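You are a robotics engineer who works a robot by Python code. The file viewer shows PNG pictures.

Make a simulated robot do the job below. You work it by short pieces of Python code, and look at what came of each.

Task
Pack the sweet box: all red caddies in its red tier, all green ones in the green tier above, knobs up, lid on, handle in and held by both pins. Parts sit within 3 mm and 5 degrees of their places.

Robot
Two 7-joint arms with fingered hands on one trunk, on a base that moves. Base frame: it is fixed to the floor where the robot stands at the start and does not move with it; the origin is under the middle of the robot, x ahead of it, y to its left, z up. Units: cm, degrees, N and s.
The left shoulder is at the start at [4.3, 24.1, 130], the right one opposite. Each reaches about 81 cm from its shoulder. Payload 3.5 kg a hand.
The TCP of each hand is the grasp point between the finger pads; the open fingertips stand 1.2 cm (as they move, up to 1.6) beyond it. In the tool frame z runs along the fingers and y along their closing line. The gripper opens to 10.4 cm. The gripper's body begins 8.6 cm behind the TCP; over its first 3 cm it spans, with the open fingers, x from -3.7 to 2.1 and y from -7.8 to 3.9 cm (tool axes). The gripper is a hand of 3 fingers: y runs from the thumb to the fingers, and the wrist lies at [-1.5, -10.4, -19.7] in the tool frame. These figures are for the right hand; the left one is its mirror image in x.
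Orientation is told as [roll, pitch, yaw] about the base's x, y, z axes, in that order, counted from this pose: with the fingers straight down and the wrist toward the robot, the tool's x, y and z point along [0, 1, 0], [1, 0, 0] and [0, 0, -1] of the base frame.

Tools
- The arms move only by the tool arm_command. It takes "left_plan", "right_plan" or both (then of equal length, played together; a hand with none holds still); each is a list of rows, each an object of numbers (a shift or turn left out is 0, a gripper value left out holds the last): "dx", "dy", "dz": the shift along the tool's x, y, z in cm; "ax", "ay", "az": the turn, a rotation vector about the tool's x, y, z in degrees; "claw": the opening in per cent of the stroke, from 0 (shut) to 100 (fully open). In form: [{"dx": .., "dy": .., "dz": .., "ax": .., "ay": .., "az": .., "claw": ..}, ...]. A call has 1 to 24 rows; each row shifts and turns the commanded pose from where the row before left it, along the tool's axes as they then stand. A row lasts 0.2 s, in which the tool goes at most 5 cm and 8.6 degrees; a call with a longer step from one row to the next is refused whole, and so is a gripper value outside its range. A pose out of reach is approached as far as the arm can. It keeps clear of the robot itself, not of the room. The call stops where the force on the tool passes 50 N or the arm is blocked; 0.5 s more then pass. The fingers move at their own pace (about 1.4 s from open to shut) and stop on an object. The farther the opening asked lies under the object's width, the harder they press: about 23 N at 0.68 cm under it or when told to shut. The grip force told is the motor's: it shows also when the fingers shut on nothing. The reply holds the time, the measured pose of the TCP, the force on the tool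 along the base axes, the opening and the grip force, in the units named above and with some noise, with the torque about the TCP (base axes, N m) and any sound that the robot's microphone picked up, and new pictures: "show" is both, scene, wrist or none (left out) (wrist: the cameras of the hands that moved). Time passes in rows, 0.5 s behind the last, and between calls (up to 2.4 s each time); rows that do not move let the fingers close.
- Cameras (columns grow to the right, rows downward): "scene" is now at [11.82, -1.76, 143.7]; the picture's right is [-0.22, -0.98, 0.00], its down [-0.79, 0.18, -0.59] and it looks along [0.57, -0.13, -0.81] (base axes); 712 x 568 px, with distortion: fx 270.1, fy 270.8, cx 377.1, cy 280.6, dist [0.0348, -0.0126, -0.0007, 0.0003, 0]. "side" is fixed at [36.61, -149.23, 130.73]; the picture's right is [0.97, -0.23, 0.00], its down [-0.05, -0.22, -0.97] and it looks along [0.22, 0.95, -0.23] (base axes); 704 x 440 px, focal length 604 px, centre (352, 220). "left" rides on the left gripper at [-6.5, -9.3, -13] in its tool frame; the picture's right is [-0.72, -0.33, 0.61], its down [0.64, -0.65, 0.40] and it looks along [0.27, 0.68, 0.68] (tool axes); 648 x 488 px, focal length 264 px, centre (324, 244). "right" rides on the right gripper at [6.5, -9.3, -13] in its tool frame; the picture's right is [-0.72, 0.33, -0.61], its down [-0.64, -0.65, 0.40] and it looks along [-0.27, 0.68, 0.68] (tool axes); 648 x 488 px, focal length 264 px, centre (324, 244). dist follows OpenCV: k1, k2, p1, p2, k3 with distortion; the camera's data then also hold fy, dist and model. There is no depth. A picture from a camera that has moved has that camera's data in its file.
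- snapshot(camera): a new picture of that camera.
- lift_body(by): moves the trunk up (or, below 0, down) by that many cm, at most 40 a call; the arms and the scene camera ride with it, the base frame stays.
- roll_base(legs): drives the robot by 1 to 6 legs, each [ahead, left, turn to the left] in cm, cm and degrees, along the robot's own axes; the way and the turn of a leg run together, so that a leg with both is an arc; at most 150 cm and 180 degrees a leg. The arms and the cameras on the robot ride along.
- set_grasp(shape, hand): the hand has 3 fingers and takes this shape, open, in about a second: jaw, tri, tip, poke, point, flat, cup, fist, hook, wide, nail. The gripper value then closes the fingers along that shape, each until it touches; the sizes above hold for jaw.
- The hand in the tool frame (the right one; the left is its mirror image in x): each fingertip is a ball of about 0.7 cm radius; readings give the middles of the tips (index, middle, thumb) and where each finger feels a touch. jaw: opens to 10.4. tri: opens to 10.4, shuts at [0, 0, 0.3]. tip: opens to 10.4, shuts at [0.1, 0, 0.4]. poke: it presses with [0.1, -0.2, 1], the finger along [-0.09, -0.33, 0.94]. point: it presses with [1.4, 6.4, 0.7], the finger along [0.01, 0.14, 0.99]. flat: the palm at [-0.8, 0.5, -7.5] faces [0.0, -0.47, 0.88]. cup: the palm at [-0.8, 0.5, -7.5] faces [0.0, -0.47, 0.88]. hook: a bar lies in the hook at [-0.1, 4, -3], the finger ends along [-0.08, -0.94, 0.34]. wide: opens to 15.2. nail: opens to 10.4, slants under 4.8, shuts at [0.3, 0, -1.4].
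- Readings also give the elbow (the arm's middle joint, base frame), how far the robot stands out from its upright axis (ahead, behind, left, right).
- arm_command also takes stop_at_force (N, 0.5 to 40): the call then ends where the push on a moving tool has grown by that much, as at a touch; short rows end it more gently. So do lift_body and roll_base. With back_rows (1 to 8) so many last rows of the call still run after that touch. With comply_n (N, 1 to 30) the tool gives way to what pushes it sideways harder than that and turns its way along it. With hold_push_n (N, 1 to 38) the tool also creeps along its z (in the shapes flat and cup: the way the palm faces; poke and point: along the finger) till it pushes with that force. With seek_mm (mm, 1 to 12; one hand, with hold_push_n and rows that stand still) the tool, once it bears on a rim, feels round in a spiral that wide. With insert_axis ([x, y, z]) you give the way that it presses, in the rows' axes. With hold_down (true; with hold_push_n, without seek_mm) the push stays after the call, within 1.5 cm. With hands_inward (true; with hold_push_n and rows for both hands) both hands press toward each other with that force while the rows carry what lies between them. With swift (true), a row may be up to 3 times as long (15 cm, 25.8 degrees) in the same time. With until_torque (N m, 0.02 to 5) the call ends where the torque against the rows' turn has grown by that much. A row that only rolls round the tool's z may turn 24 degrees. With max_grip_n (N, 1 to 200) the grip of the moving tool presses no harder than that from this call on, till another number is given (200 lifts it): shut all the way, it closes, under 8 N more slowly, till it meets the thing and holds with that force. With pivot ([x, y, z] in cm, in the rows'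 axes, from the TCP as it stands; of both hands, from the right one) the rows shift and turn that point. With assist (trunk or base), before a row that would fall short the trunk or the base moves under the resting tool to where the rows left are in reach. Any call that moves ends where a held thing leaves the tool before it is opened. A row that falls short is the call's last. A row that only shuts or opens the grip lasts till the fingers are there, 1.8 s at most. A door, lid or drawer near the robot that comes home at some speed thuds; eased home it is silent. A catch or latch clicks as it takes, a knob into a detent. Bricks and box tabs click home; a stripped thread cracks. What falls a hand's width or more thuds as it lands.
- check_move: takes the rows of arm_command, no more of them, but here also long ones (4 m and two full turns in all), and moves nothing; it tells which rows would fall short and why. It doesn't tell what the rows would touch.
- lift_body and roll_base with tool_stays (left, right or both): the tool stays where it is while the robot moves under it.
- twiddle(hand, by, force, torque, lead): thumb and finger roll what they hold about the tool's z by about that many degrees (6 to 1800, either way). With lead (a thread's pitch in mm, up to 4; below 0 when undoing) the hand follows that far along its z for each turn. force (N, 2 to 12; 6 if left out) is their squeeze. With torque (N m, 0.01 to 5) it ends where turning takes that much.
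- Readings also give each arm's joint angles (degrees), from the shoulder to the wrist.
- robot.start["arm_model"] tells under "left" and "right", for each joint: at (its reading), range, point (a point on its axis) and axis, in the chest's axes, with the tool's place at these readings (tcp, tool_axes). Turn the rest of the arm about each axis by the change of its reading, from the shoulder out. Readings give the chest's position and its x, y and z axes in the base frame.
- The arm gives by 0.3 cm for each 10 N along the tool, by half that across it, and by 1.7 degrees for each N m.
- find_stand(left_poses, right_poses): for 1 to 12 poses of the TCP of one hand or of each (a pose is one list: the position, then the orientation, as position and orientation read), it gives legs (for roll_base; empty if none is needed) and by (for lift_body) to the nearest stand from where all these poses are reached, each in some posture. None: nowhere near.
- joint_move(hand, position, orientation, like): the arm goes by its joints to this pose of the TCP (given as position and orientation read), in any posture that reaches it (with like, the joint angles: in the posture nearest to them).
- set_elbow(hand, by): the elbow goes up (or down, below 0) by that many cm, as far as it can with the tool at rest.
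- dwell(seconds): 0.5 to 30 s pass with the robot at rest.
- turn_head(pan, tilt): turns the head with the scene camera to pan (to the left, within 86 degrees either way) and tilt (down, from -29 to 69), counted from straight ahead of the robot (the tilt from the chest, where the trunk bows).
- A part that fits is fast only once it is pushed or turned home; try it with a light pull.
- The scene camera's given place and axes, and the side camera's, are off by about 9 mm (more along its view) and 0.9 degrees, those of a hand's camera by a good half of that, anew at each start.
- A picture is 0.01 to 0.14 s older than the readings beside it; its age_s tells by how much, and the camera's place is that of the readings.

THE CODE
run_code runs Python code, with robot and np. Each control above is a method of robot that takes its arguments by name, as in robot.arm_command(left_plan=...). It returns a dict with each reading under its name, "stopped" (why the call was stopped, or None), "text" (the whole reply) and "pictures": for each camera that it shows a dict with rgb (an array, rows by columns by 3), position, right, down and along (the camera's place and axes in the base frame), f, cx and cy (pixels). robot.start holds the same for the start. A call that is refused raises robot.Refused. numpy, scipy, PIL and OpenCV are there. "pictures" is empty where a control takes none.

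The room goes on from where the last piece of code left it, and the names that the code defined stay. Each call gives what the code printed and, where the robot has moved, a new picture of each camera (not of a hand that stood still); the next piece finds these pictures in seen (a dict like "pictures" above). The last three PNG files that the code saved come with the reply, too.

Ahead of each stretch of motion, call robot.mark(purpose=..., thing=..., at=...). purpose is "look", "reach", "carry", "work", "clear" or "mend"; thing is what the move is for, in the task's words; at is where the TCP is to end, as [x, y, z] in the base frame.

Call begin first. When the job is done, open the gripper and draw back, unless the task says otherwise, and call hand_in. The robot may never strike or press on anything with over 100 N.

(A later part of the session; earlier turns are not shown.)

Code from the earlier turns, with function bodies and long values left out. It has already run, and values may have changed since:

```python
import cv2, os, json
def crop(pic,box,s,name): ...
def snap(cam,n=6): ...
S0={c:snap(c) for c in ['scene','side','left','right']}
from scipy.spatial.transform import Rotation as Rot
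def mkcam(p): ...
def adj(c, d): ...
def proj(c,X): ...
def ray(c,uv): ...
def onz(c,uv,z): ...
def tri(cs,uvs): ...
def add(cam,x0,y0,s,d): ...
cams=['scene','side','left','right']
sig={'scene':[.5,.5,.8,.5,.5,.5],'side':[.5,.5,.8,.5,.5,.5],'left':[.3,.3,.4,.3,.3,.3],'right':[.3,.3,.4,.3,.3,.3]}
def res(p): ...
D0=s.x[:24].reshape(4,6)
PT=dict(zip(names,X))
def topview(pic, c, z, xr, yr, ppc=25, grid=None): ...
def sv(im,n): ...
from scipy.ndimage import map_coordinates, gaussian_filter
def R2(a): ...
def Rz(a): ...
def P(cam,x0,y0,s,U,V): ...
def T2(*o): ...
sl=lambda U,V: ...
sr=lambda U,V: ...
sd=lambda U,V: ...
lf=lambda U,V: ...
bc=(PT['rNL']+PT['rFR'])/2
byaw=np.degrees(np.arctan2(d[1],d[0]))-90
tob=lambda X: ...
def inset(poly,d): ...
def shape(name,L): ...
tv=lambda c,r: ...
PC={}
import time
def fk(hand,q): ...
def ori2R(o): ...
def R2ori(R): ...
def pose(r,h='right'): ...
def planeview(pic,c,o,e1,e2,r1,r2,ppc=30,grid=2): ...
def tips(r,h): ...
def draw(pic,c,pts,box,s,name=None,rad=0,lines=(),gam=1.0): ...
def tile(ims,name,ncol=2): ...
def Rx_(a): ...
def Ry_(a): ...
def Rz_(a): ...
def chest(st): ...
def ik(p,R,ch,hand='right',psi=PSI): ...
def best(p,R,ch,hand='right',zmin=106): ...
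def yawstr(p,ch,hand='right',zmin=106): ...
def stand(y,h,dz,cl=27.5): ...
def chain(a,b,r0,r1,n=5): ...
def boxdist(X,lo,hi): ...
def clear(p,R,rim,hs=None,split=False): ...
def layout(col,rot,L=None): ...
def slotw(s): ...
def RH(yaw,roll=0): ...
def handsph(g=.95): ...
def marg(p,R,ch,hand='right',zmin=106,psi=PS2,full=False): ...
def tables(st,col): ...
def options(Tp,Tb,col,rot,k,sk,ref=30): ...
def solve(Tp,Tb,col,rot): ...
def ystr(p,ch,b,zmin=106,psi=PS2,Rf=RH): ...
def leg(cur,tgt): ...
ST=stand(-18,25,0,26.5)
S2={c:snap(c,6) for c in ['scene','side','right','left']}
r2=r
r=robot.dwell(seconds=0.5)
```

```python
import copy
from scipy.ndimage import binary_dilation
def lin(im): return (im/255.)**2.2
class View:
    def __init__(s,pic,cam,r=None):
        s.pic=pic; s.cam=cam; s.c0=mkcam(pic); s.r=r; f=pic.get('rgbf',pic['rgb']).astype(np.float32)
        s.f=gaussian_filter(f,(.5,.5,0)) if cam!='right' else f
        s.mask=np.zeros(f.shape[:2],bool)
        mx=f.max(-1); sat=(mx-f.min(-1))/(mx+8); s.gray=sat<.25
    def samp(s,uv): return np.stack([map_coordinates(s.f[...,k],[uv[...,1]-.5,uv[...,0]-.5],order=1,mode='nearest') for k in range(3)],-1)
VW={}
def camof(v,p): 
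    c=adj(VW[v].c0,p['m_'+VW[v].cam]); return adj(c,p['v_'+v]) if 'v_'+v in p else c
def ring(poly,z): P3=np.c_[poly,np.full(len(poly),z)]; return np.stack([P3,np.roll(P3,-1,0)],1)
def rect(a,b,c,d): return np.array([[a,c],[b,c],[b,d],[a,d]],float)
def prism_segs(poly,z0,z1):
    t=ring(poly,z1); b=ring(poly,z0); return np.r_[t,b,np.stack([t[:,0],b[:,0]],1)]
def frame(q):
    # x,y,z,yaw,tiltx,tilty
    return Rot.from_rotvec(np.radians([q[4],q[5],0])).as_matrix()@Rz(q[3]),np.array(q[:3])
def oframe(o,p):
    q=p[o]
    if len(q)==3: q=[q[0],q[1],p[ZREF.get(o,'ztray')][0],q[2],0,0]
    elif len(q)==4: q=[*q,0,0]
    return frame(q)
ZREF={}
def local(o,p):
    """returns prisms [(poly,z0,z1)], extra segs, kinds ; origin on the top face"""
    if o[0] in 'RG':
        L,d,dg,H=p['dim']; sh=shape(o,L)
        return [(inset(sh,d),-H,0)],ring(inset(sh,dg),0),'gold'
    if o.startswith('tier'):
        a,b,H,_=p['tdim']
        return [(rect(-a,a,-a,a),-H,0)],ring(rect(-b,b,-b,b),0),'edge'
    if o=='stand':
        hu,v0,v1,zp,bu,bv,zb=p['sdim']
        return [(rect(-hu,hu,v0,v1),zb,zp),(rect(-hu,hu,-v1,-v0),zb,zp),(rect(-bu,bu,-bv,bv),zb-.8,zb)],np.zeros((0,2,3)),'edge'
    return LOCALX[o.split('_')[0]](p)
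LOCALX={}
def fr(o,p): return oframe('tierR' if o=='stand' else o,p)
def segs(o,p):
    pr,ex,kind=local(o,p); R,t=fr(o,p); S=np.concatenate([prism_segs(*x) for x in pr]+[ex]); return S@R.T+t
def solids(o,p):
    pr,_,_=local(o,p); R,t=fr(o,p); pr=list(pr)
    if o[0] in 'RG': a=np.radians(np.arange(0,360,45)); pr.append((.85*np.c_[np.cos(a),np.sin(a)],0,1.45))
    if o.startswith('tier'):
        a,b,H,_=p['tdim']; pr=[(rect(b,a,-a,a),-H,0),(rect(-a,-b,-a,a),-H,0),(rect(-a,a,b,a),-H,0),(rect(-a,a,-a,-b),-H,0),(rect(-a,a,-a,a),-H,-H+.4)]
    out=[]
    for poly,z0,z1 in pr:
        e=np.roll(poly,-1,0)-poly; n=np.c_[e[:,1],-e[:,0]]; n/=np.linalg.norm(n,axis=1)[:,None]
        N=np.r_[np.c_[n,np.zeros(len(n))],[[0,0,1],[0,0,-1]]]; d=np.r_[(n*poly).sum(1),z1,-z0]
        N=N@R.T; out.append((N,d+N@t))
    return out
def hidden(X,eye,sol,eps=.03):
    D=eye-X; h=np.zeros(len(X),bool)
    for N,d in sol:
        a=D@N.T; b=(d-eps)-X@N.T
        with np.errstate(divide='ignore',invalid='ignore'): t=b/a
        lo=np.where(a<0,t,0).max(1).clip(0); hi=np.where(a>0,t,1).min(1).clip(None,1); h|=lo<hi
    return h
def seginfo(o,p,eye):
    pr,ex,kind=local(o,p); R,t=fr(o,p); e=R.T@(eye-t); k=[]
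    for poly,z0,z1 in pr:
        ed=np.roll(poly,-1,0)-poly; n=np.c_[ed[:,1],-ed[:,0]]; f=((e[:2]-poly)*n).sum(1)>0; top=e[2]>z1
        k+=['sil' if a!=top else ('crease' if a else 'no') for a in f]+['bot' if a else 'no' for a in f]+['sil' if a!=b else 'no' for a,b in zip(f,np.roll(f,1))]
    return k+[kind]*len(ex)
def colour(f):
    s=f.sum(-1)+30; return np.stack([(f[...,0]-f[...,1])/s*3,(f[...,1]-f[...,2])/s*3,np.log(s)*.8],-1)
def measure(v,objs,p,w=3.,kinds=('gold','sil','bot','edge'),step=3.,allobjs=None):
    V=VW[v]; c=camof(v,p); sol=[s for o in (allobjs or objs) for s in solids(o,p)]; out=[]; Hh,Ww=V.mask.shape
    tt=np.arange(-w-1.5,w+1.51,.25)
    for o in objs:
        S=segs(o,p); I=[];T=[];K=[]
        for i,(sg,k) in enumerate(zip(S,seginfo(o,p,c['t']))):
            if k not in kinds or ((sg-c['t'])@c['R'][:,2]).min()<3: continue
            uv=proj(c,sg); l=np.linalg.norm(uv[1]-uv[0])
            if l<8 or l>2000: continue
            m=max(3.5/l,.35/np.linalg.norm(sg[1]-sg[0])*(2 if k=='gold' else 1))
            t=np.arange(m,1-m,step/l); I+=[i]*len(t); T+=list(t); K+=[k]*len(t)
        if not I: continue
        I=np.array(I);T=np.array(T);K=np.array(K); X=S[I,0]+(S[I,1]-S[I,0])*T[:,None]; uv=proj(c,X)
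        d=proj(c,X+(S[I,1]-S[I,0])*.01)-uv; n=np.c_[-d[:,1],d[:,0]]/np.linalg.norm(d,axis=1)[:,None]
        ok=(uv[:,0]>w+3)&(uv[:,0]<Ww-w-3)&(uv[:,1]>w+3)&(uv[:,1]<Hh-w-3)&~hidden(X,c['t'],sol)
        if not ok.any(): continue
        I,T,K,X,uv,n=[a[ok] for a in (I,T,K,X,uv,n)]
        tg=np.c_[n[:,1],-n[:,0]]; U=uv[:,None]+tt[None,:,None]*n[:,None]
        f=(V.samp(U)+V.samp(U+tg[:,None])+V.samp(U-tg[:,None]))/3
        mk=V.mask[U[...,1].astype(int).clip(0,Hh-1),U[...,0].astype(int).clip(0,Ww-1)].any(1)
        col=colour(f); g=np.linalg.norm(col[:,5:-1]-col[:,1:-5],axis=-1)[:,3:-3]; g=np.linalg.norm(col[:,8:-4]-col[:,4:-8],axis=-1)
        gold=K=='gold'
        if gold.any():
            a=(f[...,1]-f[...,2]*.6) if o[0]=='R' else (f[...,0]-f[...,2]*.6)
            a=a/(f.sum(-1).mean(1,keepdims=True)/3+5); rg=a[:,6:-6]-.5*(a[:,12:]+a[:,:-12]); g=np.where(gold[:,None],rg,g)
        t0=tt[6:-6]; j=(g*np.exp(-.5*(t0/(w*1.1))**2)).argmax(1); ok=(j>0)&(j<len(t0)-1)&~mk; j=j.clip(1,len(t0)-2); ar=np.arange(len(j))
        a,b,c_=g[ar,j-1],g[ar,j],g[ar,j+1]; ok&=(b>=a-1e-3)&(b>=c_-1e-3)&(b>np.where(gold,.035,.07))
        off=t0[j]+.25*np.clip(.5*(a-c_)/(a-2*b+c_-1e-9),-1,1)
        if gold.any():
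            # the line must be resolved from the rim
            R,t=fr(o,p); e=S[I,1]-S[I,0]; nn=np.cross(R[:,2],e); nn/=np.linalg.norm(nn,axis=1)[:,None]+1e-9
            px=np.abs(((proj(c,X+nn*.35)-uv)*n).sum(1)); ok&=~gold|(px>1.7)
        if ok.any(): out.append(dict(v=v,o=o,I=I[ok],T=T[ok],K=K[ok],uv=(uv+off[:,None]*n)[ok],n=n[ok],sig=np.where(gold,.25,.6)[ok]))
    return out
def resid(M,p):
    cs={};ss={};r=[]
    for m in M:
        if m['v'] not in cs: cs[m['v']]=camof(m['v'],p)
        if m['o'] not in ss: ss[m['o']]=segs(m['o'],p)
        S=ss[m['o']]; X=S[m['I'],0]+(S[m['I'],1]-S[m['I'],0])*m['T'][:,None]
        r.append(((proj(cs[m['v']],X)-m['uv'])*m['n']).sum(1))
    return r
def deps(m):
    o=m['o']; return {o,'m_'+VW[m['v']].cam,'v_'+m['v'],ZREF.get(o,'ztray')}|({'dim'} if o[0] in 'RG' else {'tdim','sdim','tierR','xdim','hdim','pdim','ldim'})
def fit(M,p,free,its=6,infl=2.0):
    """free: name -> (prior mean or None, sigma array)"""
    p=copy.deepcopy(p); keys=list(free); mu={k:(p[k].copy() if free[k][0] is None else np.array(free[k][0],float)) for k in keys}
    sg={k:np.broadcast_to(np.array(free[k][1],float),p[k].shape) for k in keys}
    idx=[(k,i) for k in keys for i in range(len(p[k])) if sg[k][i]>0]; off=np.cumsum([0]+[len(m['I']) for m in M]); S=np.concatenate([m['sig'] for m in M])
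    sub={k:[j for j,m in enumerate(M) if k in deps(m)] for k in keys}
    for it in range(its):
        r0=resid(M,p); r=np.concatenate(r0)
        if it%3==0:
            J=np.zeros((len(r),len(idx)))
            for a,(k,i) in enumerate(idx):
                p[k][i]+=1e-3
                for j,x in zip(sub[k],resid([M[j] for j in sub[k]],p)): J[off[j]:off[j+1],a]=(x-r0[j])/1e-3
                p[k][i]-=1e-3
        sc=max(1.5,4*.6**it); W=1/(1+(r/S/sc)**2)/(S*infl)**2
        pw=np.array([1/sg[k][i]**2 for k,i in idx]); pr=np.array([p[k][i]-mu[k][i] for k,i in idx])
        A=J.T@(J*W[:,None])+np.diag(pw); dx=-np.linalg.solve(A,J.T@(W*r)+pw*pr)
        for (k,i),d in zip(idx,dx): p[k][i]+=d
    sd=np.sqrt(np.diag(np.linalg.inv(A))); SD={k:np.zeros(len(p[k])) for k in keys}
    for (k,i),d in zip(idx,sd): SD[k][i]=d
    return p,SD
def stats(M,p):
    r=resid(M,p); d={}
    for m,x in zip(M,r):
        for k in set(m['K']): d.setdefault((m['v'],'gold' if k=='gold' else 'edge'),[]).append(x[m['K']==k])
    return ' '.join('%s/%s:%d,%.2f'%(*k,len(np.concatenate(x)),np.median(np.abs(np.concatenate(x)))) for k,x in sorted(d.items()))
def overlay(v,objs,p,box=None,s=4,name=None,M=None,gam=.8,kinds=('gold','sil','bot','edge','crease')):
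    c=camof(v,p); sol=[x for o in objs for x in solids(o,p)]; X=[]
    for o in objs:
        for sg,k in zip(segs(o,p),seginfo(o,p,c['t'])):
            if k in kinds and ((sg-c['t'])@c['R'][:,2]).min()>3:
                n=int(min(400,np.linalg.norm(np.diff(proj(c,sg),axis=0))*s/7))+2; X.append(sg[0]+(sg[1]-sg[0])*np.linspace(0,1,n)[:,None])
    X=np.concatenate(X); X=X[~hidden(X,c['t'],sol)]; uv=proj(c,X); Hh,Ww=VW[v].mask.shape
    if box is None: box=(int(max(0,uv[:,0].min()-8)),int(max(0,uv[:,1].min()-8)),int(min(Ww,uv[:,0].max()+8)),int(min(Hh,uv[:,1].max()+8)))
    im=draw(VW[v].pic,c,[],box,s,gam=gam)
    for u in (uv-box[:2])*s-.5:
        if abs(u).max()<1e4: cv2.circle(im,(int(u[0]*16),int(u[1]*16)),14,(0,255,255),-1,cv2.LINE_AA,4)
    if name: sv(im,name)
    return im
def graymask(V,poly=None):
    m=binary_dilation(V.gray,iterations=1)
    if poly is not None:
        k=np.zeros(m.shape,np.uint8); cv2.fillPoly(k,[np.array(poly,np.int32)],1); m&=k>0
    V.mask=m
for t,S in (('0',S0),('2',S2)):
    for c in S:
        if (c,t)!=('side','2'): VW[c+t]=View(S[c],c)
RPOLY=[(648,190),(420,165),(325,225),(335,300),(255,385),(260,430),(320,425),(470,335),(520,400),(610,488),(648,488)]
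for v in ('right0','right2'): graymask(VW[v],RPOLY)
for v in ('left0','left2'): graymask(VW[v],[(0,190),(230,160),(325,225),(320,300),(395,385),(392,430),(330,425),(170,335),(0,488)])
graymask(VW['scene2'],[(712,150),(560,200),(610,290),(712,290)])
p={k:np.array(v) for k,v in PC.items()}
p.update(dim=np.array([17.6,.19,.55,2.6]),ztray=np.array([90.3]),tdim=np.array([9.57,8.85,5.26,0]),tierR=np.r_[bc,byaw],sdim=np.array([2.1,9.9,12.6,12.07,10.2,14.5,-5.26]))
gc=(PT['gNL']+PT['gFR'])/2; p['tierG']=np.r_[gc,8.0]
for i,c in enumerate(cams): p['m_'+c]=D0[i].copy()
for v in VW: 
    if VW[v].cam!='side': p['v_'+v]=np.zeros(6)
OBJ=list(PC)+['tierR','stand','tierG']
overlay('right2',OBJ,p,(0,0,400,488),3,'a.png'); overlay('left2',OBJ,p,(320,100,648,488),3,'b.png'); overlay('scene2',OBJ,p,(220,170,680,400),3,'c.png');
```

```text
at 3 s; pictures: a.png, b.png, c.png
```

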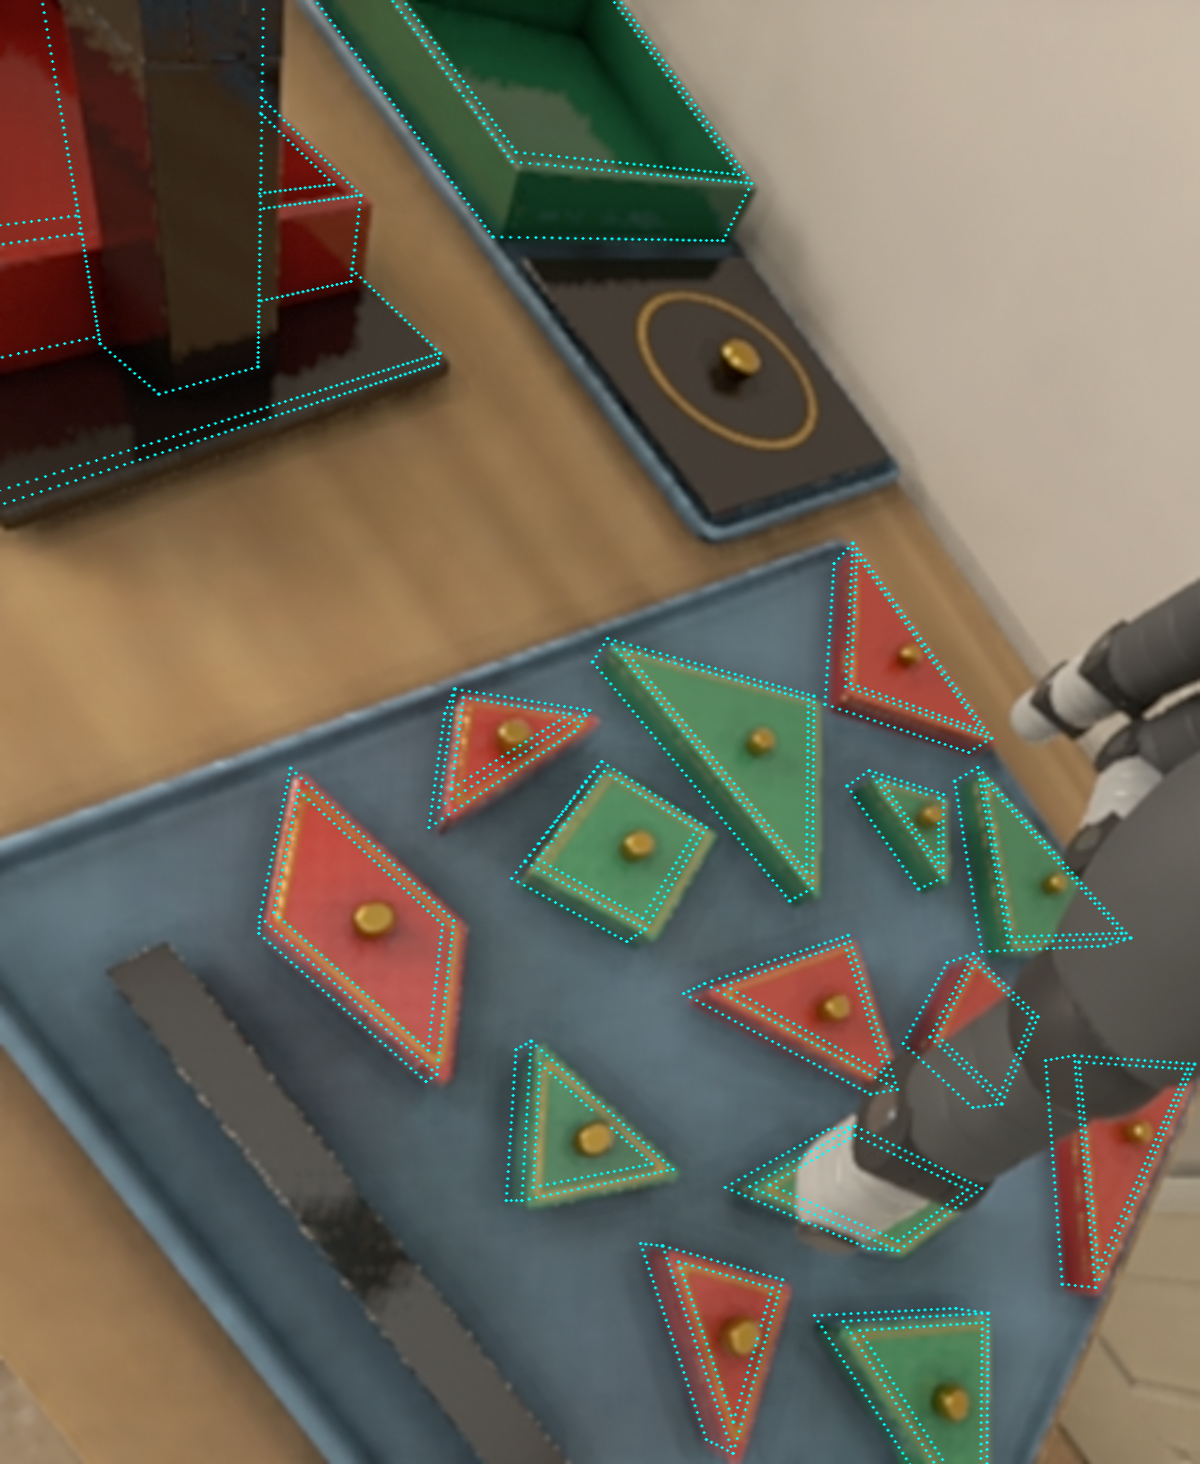

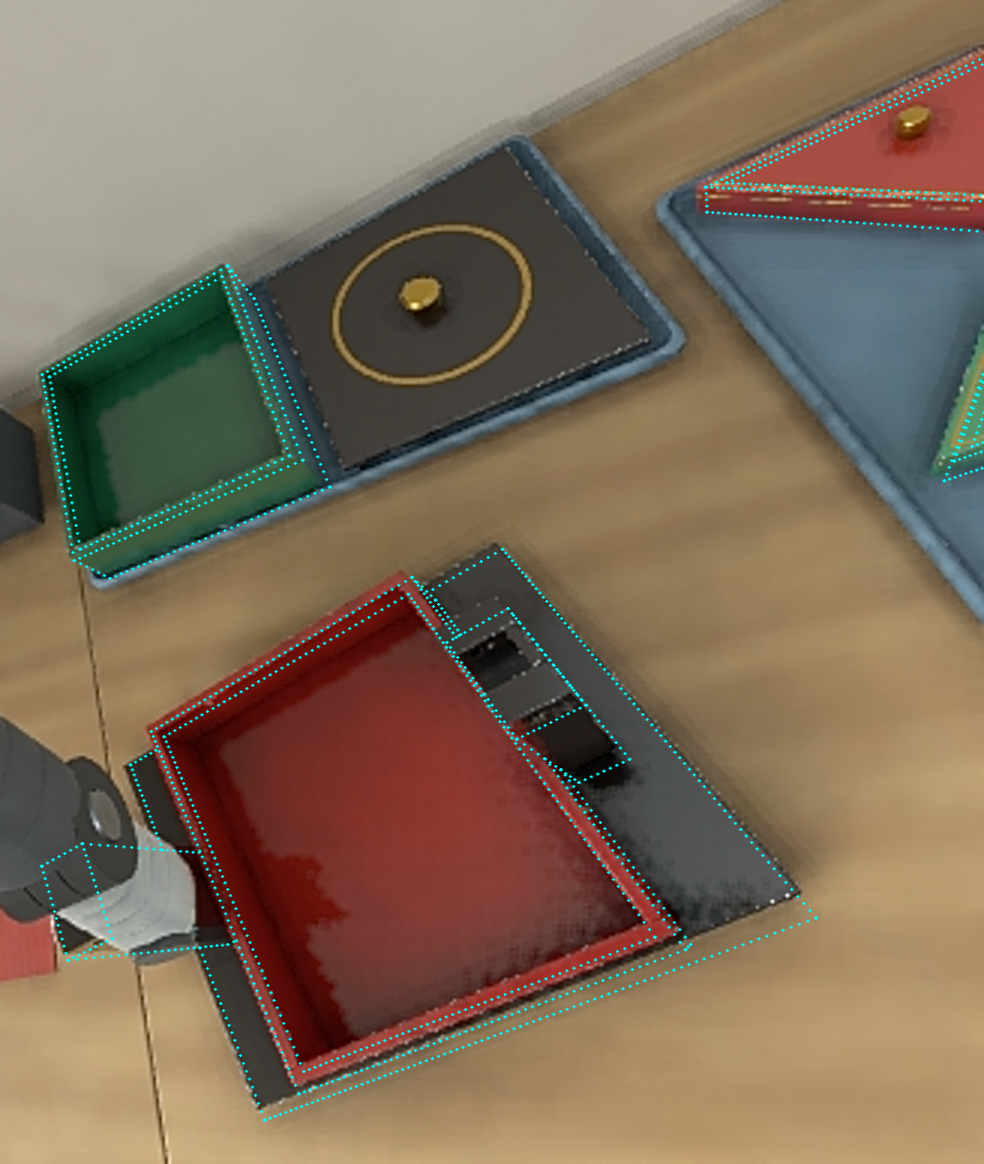

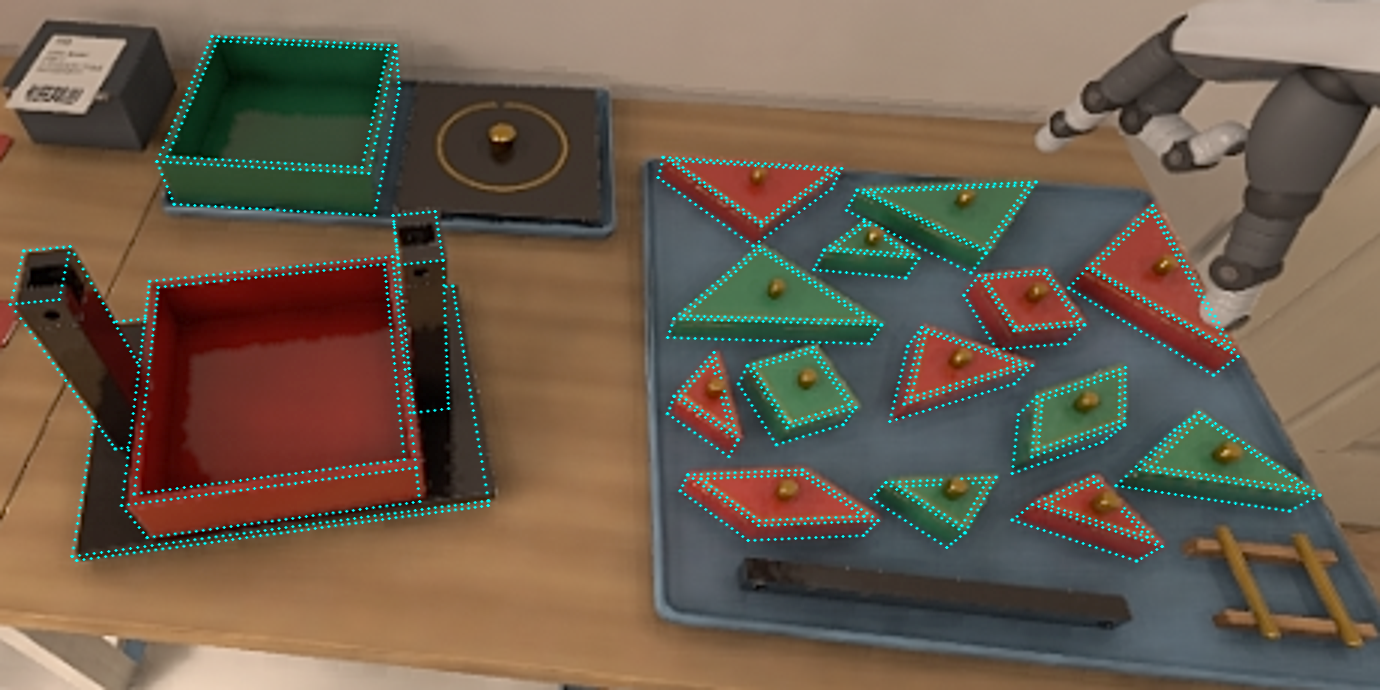

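```python
def freeall(views,objs):
    F={k:(None,[1,1,10]) for k in objs if k[0] in 'RG'}
    F.update(dim=(None,[.5,.1,.2,.3]),ztray=(None,1),tdim=(None,[.3,.3,.3,0]),tierR=(None,[1,1,1,3]),tierG=(None,[1,1,1,3]),sdim=(None,.4))
    for c in cams: F['m_'+c]=(np.zeros(6),sig[c])
    for v in views:
        if 'v_'+v in p: F['v_'+v]=(np.zeros(6),[.1,.1,.1,.1,.1,.1])
    return F
t0=time.time()
views=list(VW)
for w,kinds in [(6,('sil','bot')),(4,('sil','bot')),(2.5,('sil','bot')),(2,('gold','sil','bot','edge')),(1.5,('gold','sil','bot','edge'))]:
    M=[m for v in views for m in measure(v,OBJ,p,w,kinds)]
    p,SD=fit(M,p,freeall(views,OBJ)); print(w,stats(M,p),round(time.time()-t0))
for k in p: print(k,p[k],SD.get(k))
overlay('right2',OBJ,p,(0,0,400,488),3,'a.png'); overlay('left2',OBJ,p,(340,260,600,488),5,'b.png'); overlay('side0',OBJ,p,(200,160,570,400),4,'c.png');
```

```text
6 left0/edge:715,0.36 left2/edge:383,0.52 right0/edge:496,0.46 right2/edge:669,0.44 scene0/edge:606,0.34 scene2/edge:721,0.35 side0/edge:588,0.34 1
4 left0/edge:727,0.32 left2/edge:416,0.47 right0/edge:479,0.31 right2/edge:741,0.33 scene0/edge:556,0.28 scene2/edge:694,0.26 side0/edge:558,0.27 3
2.5 left0/edge:696,0.25 left2/edge:385,0.34 right0/edge:405,0.21 right2/edge:648,0.25 scene0/edge:499,0.22 scene2/edge:636,0.21 side0/edge:535,0.25 4
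2 left0/edge:744,0.21 left0/gold:118,0.12 left2/edge:478,0.29 left2/gold:20,0.34 right0/edge:402,0.19 right0/gold:32,0.12 right2/edge:609,0.25 right2/gold:105,0.17 scene0/edge:558,0.23 scene2/edge:664,0.23 scene2/gold:12,0.11 side0/edge:542,0.27 side0/gold:10,0.17 5
1.5 left0/edge:662,0.19 left0/gold:192,0.07 left2/edge:432,0.21 left2/gold:41,0.18 right0/edge:348,0.19 right0/gold:67,0.18 right2/edge:511,0.18 right2/gold:284,0.10 scene0/edge:489,0.21 scene2/edge:604,0.21 scene2/gold:22,0.16 side0/edge:503,0.22 side0/gold:22,0.18 6
GL2 [ 68.16 -30.27  10.09] [0.15 0.15 0.19]
RL1 [  81.89  -28.68 -172.96] [0.18 0.16 0.29]
GL1 [  82.51  -46.93 -163.92] [0.19 0.19 0.33]
RL2 [ 77.49 -62.02  96.18] [0.19 0.22 0.29]
GS1 [ 76.03 -38.65   6.17] [0.17 0.17 0.93]
RQ [ 72.13 -51.09 -25.88] [0.17 0.19 0.81]
RM [ 63.95 -44.18  30.2 ] [0.15 0.17 0.29]
GQ [  59.46  -32.49 -104.81] [0.14 0.14 0.36]
RS1 [ 57.09 -25.63 104.21] [0.14 0.14 0.37]
GP [ 61.66 -52.64 121.21] [0.17 0.19 0.47]
GM [ 59.18 -61.36   3.18] [0.16 0.2  0.33]
GS2 [  52.16  -42.24 -164.93] [0.14 0.16 0.35]
RS2 [ 53.25 -52.06 -10.75] [0.15 0.18 0.38]
RP [ 49.51 -30.76 105.47] [0.14 0.14 0.19]
dim [18.    0.09  0.41  2.48] [0.1  0.01 0.01 0.03]
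ztray [89.8] [0.23]
tdim [9.6  8.84 4.96 0.  ] [0.04 0.04 0.06 0.  ]
tierR [50.17  6.78 92.55 20.87] [0.15 0.16 0.23 0.14]
sdim [ 2.17 10.08 12.73 13.15  9.85 14.79 -4.1 ] [0.02 0.04 0.05 0.1  0.04 0.05 0.05]
tierG [80.21 16.94 92.59  7.8 ] [0.21 0.2  0.24 0.26]
m_scene [-0.08  0.17  0.55  0.78 -0.15 -0.22] [0.18 0.19 0.24 0.11 0.13 0.13]
m_side [-0.2  -0.01 -0.23 -0.18 -0.12  0.21] [0.32 0.26 0.48 0.07 0.13 0.08]
m_left [-0.03 -0.25  0.24 -0.42 -0.39  0.56] [0.18 0.16 0.2  0.13 0.13 0.12]
m_right [-0.05 -0.12 -0.14  0.01  0.13 -0.16] [0.17 0.16 0.19 0.12 0.11 0.12]
v_scene0 [ 0.04  0.02  0.07  0.02  0.02 -0.01] [0.09 0.09 0.08 0.08 0.08 0.08]
v_left0 [-0.09  0.    0.03 -0.05 -0.08 -0.01] [0.08 0.08 0.08 0.08 0.08 0.08]
v_right0 [-0.    0.09  0.02 -0.07  0.01  0.07] [0.08 0.08 0.08 0.08 0.08 0.08]
v_scene2 [-0.05 -0.01 -0.06  0.01 -0.02  0.  ] [0.09 0.09 0.08 0.08 0.08 0.07]
v_right2 [-0.   -0.11 -0.03  0.07  0.01 -0.09] [0.08 0.08 0.08 0.08 0.08 0.07]
v_left2 [ 0.09 -0.03 -0.01  0.    0.04  0.07] [0.08 0.08 0.08 0.08 0.08 0.08]
at 3 s; pictures: a.png, b.png, c.png
```

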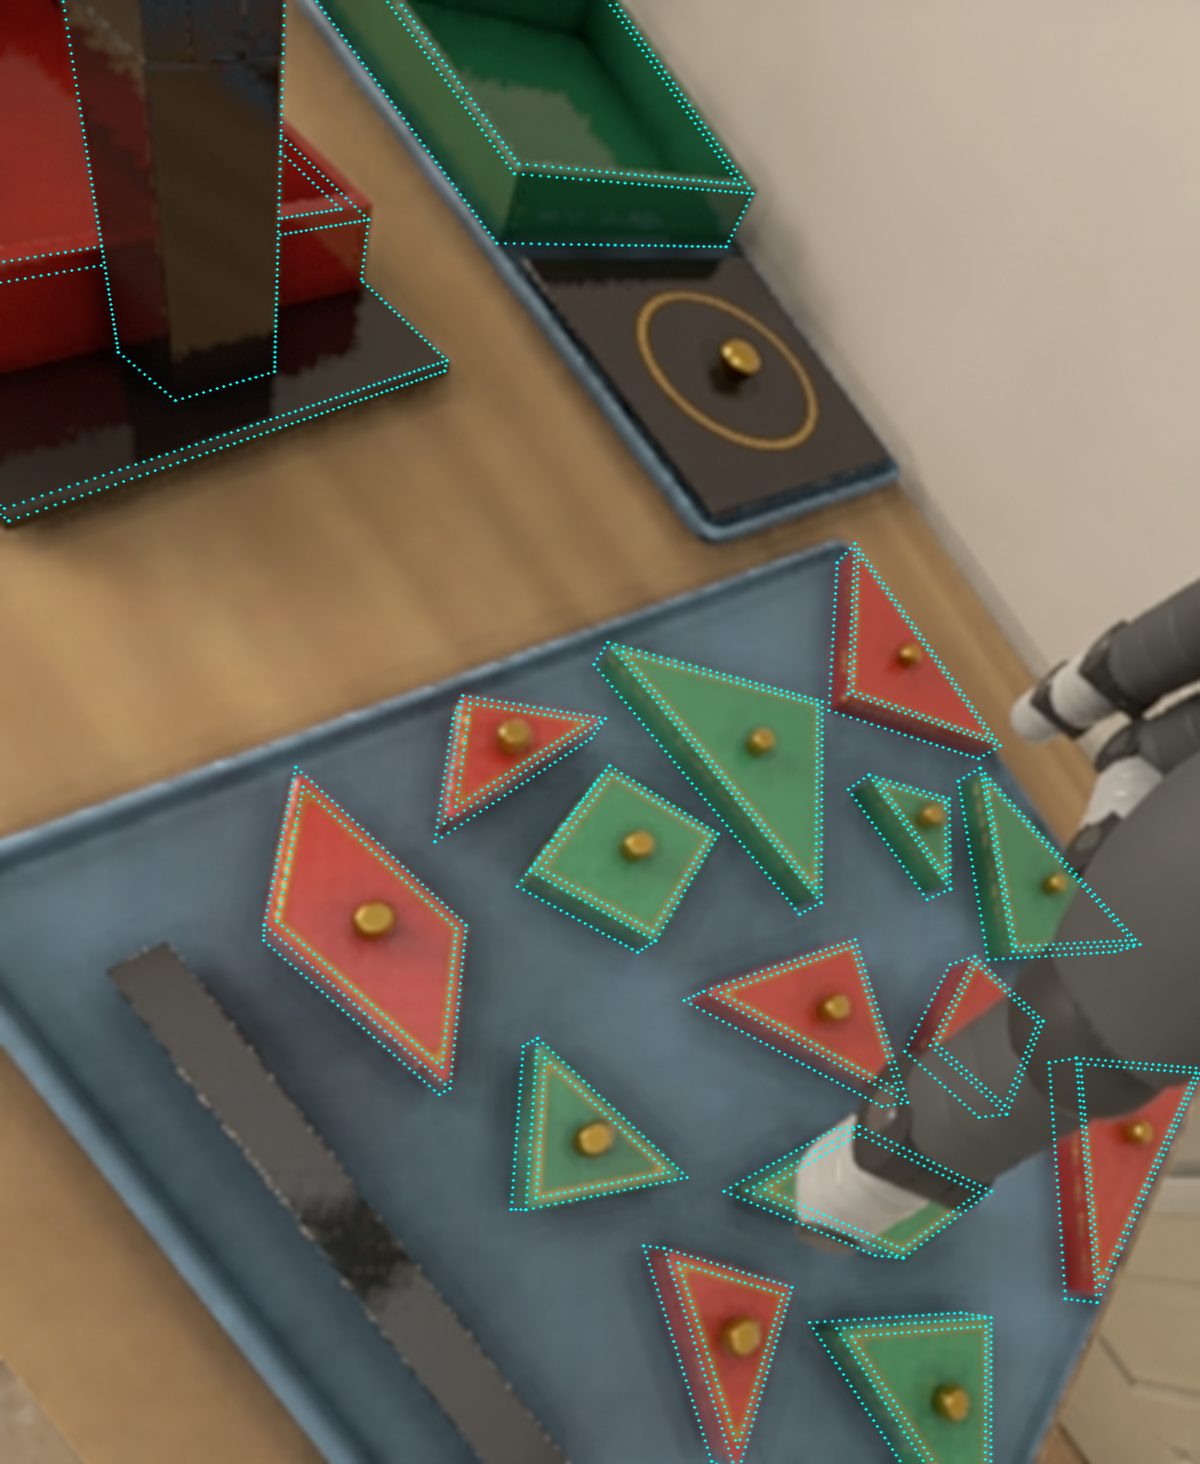

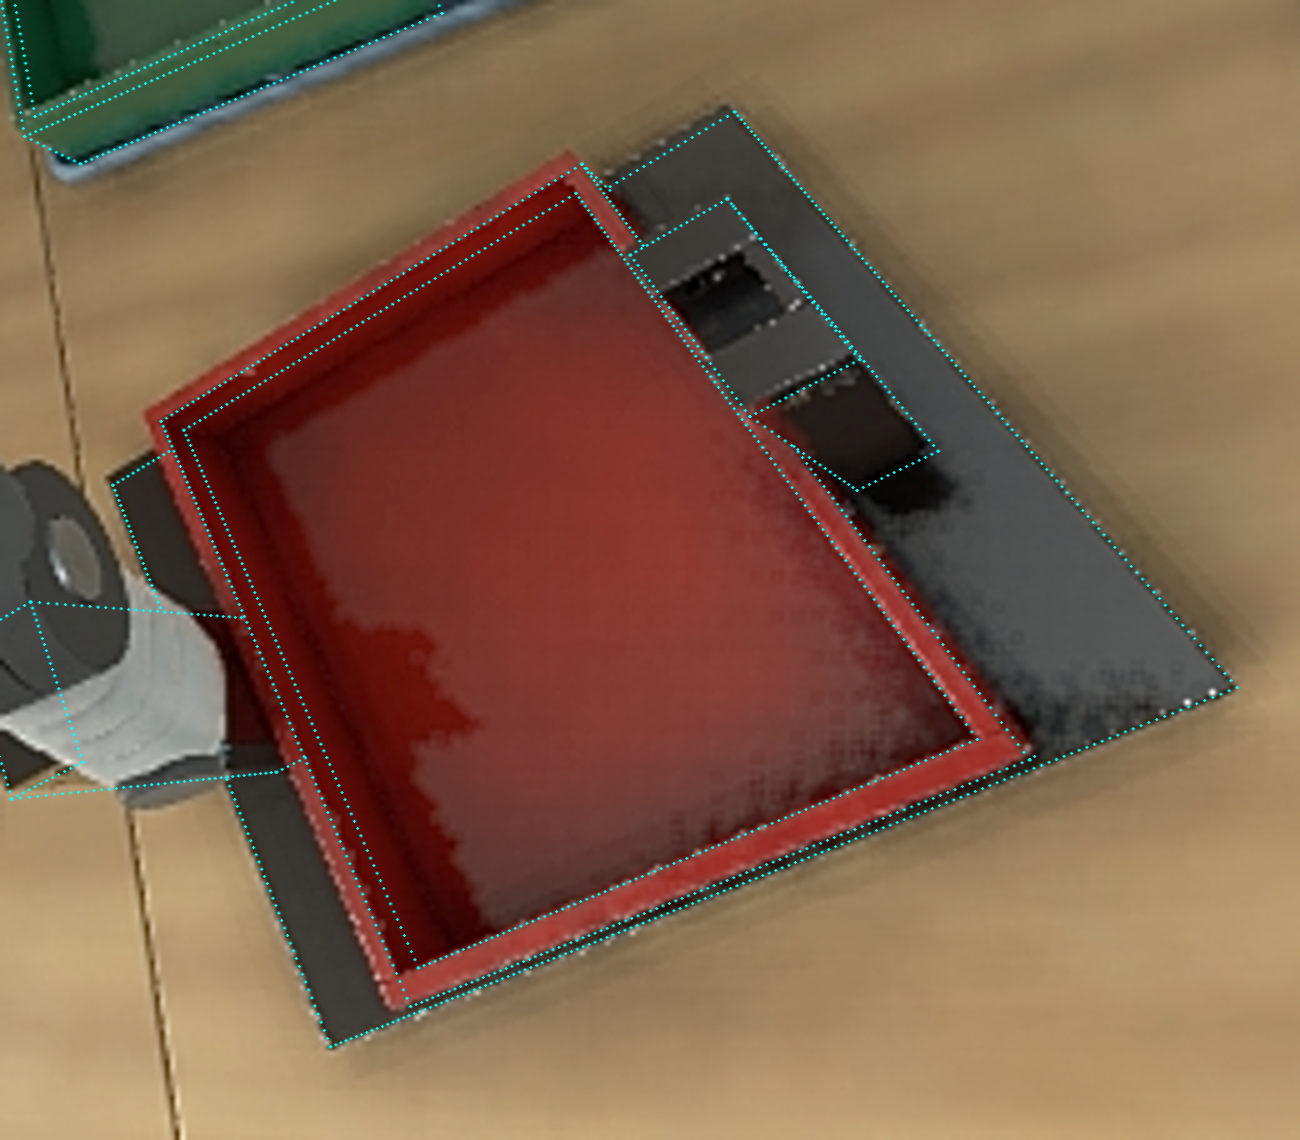

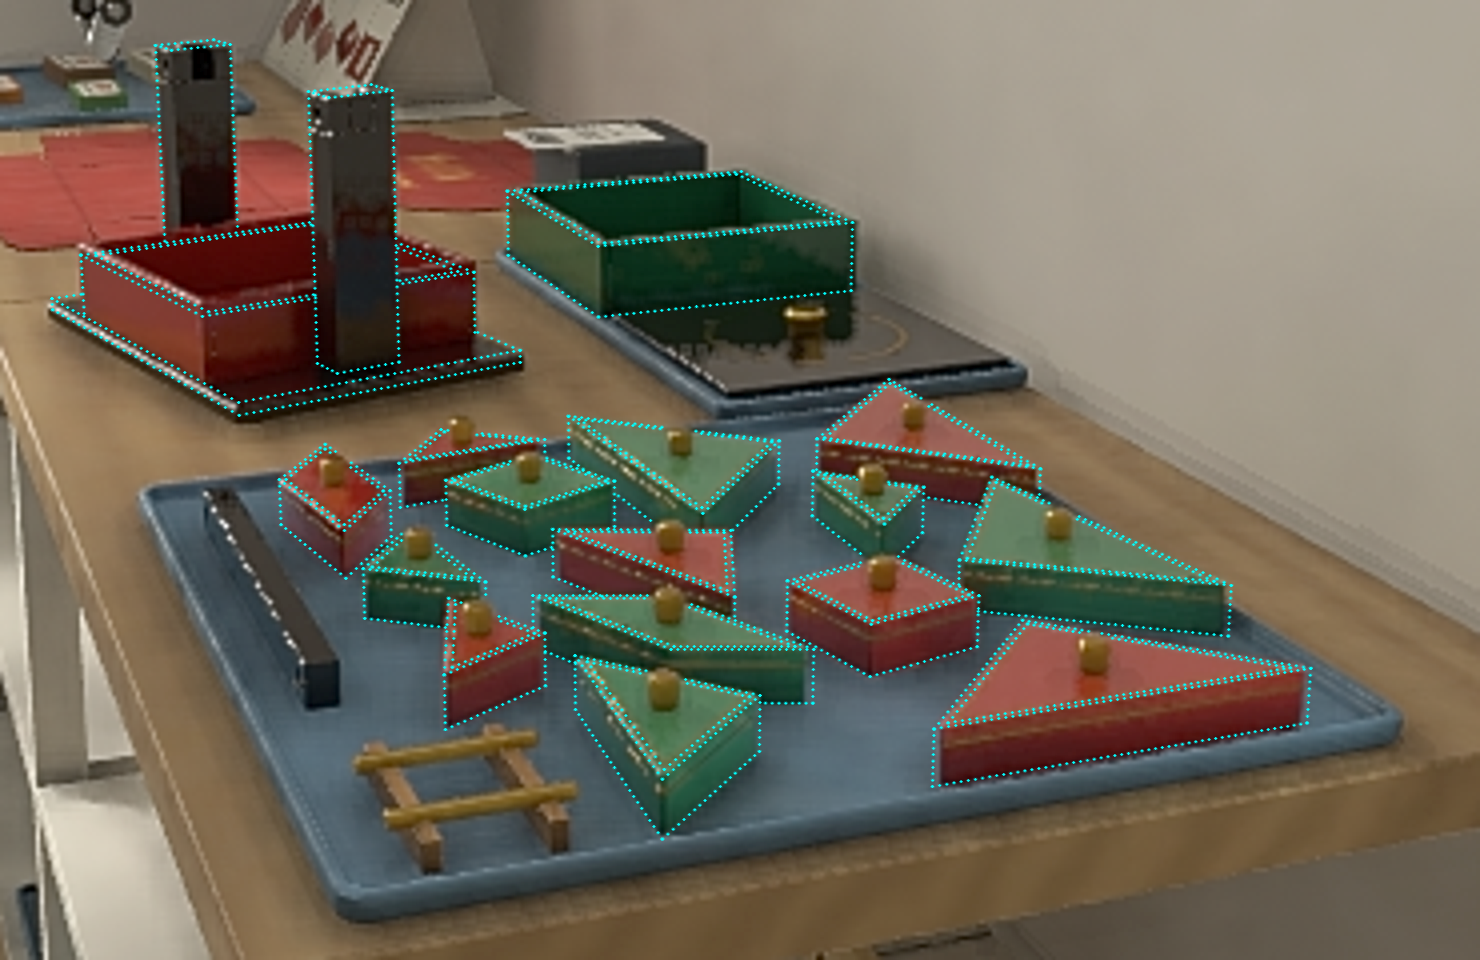

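```python
def colour(f):
    s=f.mean((-1,-2),keepdims=True)+25; g=f.mean(-1,keepdims=True); return (g*.6+(f-g)*1.3)/s
p['tierR']=np.array([50.15,6.7,93.5,20.7]); p['tierG']=np.array([80.2,16.7,92.9,7.8]); p['tdim']=np.array([9.65,9.0,5.2,0]); p['sdim']=np.array([2.15,10.05,12.7,12.2,9.9,14.7,-5.2])
for w,kinds in [(2.5,('gold','sil','edge')),(2,('gold','sil','bot','edge')),(1.5,('gold','sil','bot','edge')),(1.5,('gold','sil','bot','edge'))]:
    M=[m for v in views for m in measure(v,OBJ,p,w,kinds)]
    p,SD=fit(M,p,freeall(views,OBJ)); print(w,stats(M,p))
for k in p:
    if k[0] not in 'RG': print(k,p[k],SD.get(k))
overlay('right2',OBJ,p,(0,0,270,190),5,'a.png'); overlay('left2',OBJ,p,(340,260,600,488),5,'b.png'); overlay('scene2',OBJ,p,(220,170,400,370),6,'c.png');
```

```text
2.5 left0/edge:529,0.18 left0/gold:210,0.08 left2/edge:405,0.17 left2/gold:44,0.14 right0/edge:238,0.18 right0/gold:77,0.13 right2/edge:416,0.24 right2/gold:363,0.09 scene0/edge:432,0.17 scene2/edge:487,0.17 scene2/gold:24,0.12 side0/edge:437,0.24 side0/gold:27,0.17
2 left0/edge:876,0.17 left0/gold:210,0.08 left2/edge:602,0.15 left2/gold:46,0.16 right0/edge:443,0.18 right0/gold:71,0.12 right2/edge:665,0.21 right2/gold:365,0.08 scene0/edge:661,0.17 scene2/edge:776,0.16 scene2/gold:24,0.13 side0/edge:597,0.22 side0/gold:26,0.23
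1.5 left0/edge:838,0.16 left0/gold:205,0.07 left2/edge:574,0.13 left2/gold:43,0.11 right0/edge:407,0.15 right0/gold:70,0.12 right2/edge:634,0.18 right2/gold:361,0.08 scene0/edge:595,0.13 scene2/edge:740,0.15 scene2/gold:22,0.10 side0/edge:565,0.20 side0/gold:22,0.15
1.5 left0/edge:828,0.15 left0/gold:201,0.08 left2/edge:589,0.12 left2/gold:41,0.12 right0/edge:398,0.14 right0/gold:74,0.11 right2/edge:639,0.18 right2/gold:354,0.07 scene0/edge:615,0.13 scene2/edge:740,0.15 scene2/gold:22,0.10 side0/edge:575,0.20 side0/gold:24,0.20
dim [18.11  0.13  0.43  2.56] [0.1  0.01 0.01 0.03]
ztray [89.81] [0.23]
tdim [9.73 9.03 5.21 0.  ] [0.04 0.03 0.04 0.  ]
tierR [50.16  6.79 93.37 20.95] [0.15 0.15 0.23 0.14]
sdim [ 2.15 10.05 12.77 12.31 10.12 14.97 -5.42] [0.02 0.04 0.05 0.08 0.04 0.05 0.04]
tierG [80.33 16.92 92.91  7.83] [0.21 0.19 0.24 0.23]
m_scene [-0.31 -0.08  0.47  0.61  0.06 -0.14] [0.17 0.19 0.23 0.1  0.12 0.13]
m_side [-0.08  0.19 -0.41 -0.08 -0.16  0.22] [0.32 0.25 0.48 0.06 0.13 0.07]
m_left [-0.07 -0.08  0.3  -0.37 -0.18  0.36] [0.17 0.16 0.19 0.12 0.11 0.11]
m_right [-0.05 -0.15 -0.27 -0.1   0.24 -0.3 ] [0.17 0.16 0.19 0.11 0.1  0.12]
v_scene0 [ 0.02 -0.01  0.02  0.02  0.   -0.01] [0.09 0.09 0.08 0.08 0.08 0.07]
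v_left0 [-0.06 -0.04  0.08 -0.01 -0.1   0.03] [0.08 0.08 0.08 0.08 0.08 0.07]
v_right0 [ 0.03  0.07 -0.03 -0.07  0.01 -0.01] [0.08 0.08 0.08 0.08 0.08 0.07]
v_scene2 [-0.03  0.01 -0.02  0.01  0.    0.  ] [0.08 0.09 0.08 0.08 0.08 0.07]
v_right2 [-0.03 -0.09  0.01  0.06  0.01 -0.02] [0.08 0.08 0.08 0.08 0.08 0.07]
v_left2 [ 0.05  0.03 -0.07 -0.04  0.08  0.01] [0.08 0.08 0.08 0.08 0.08 0.07]
at 3 s; pictures: a.png, b.png, c.png
```

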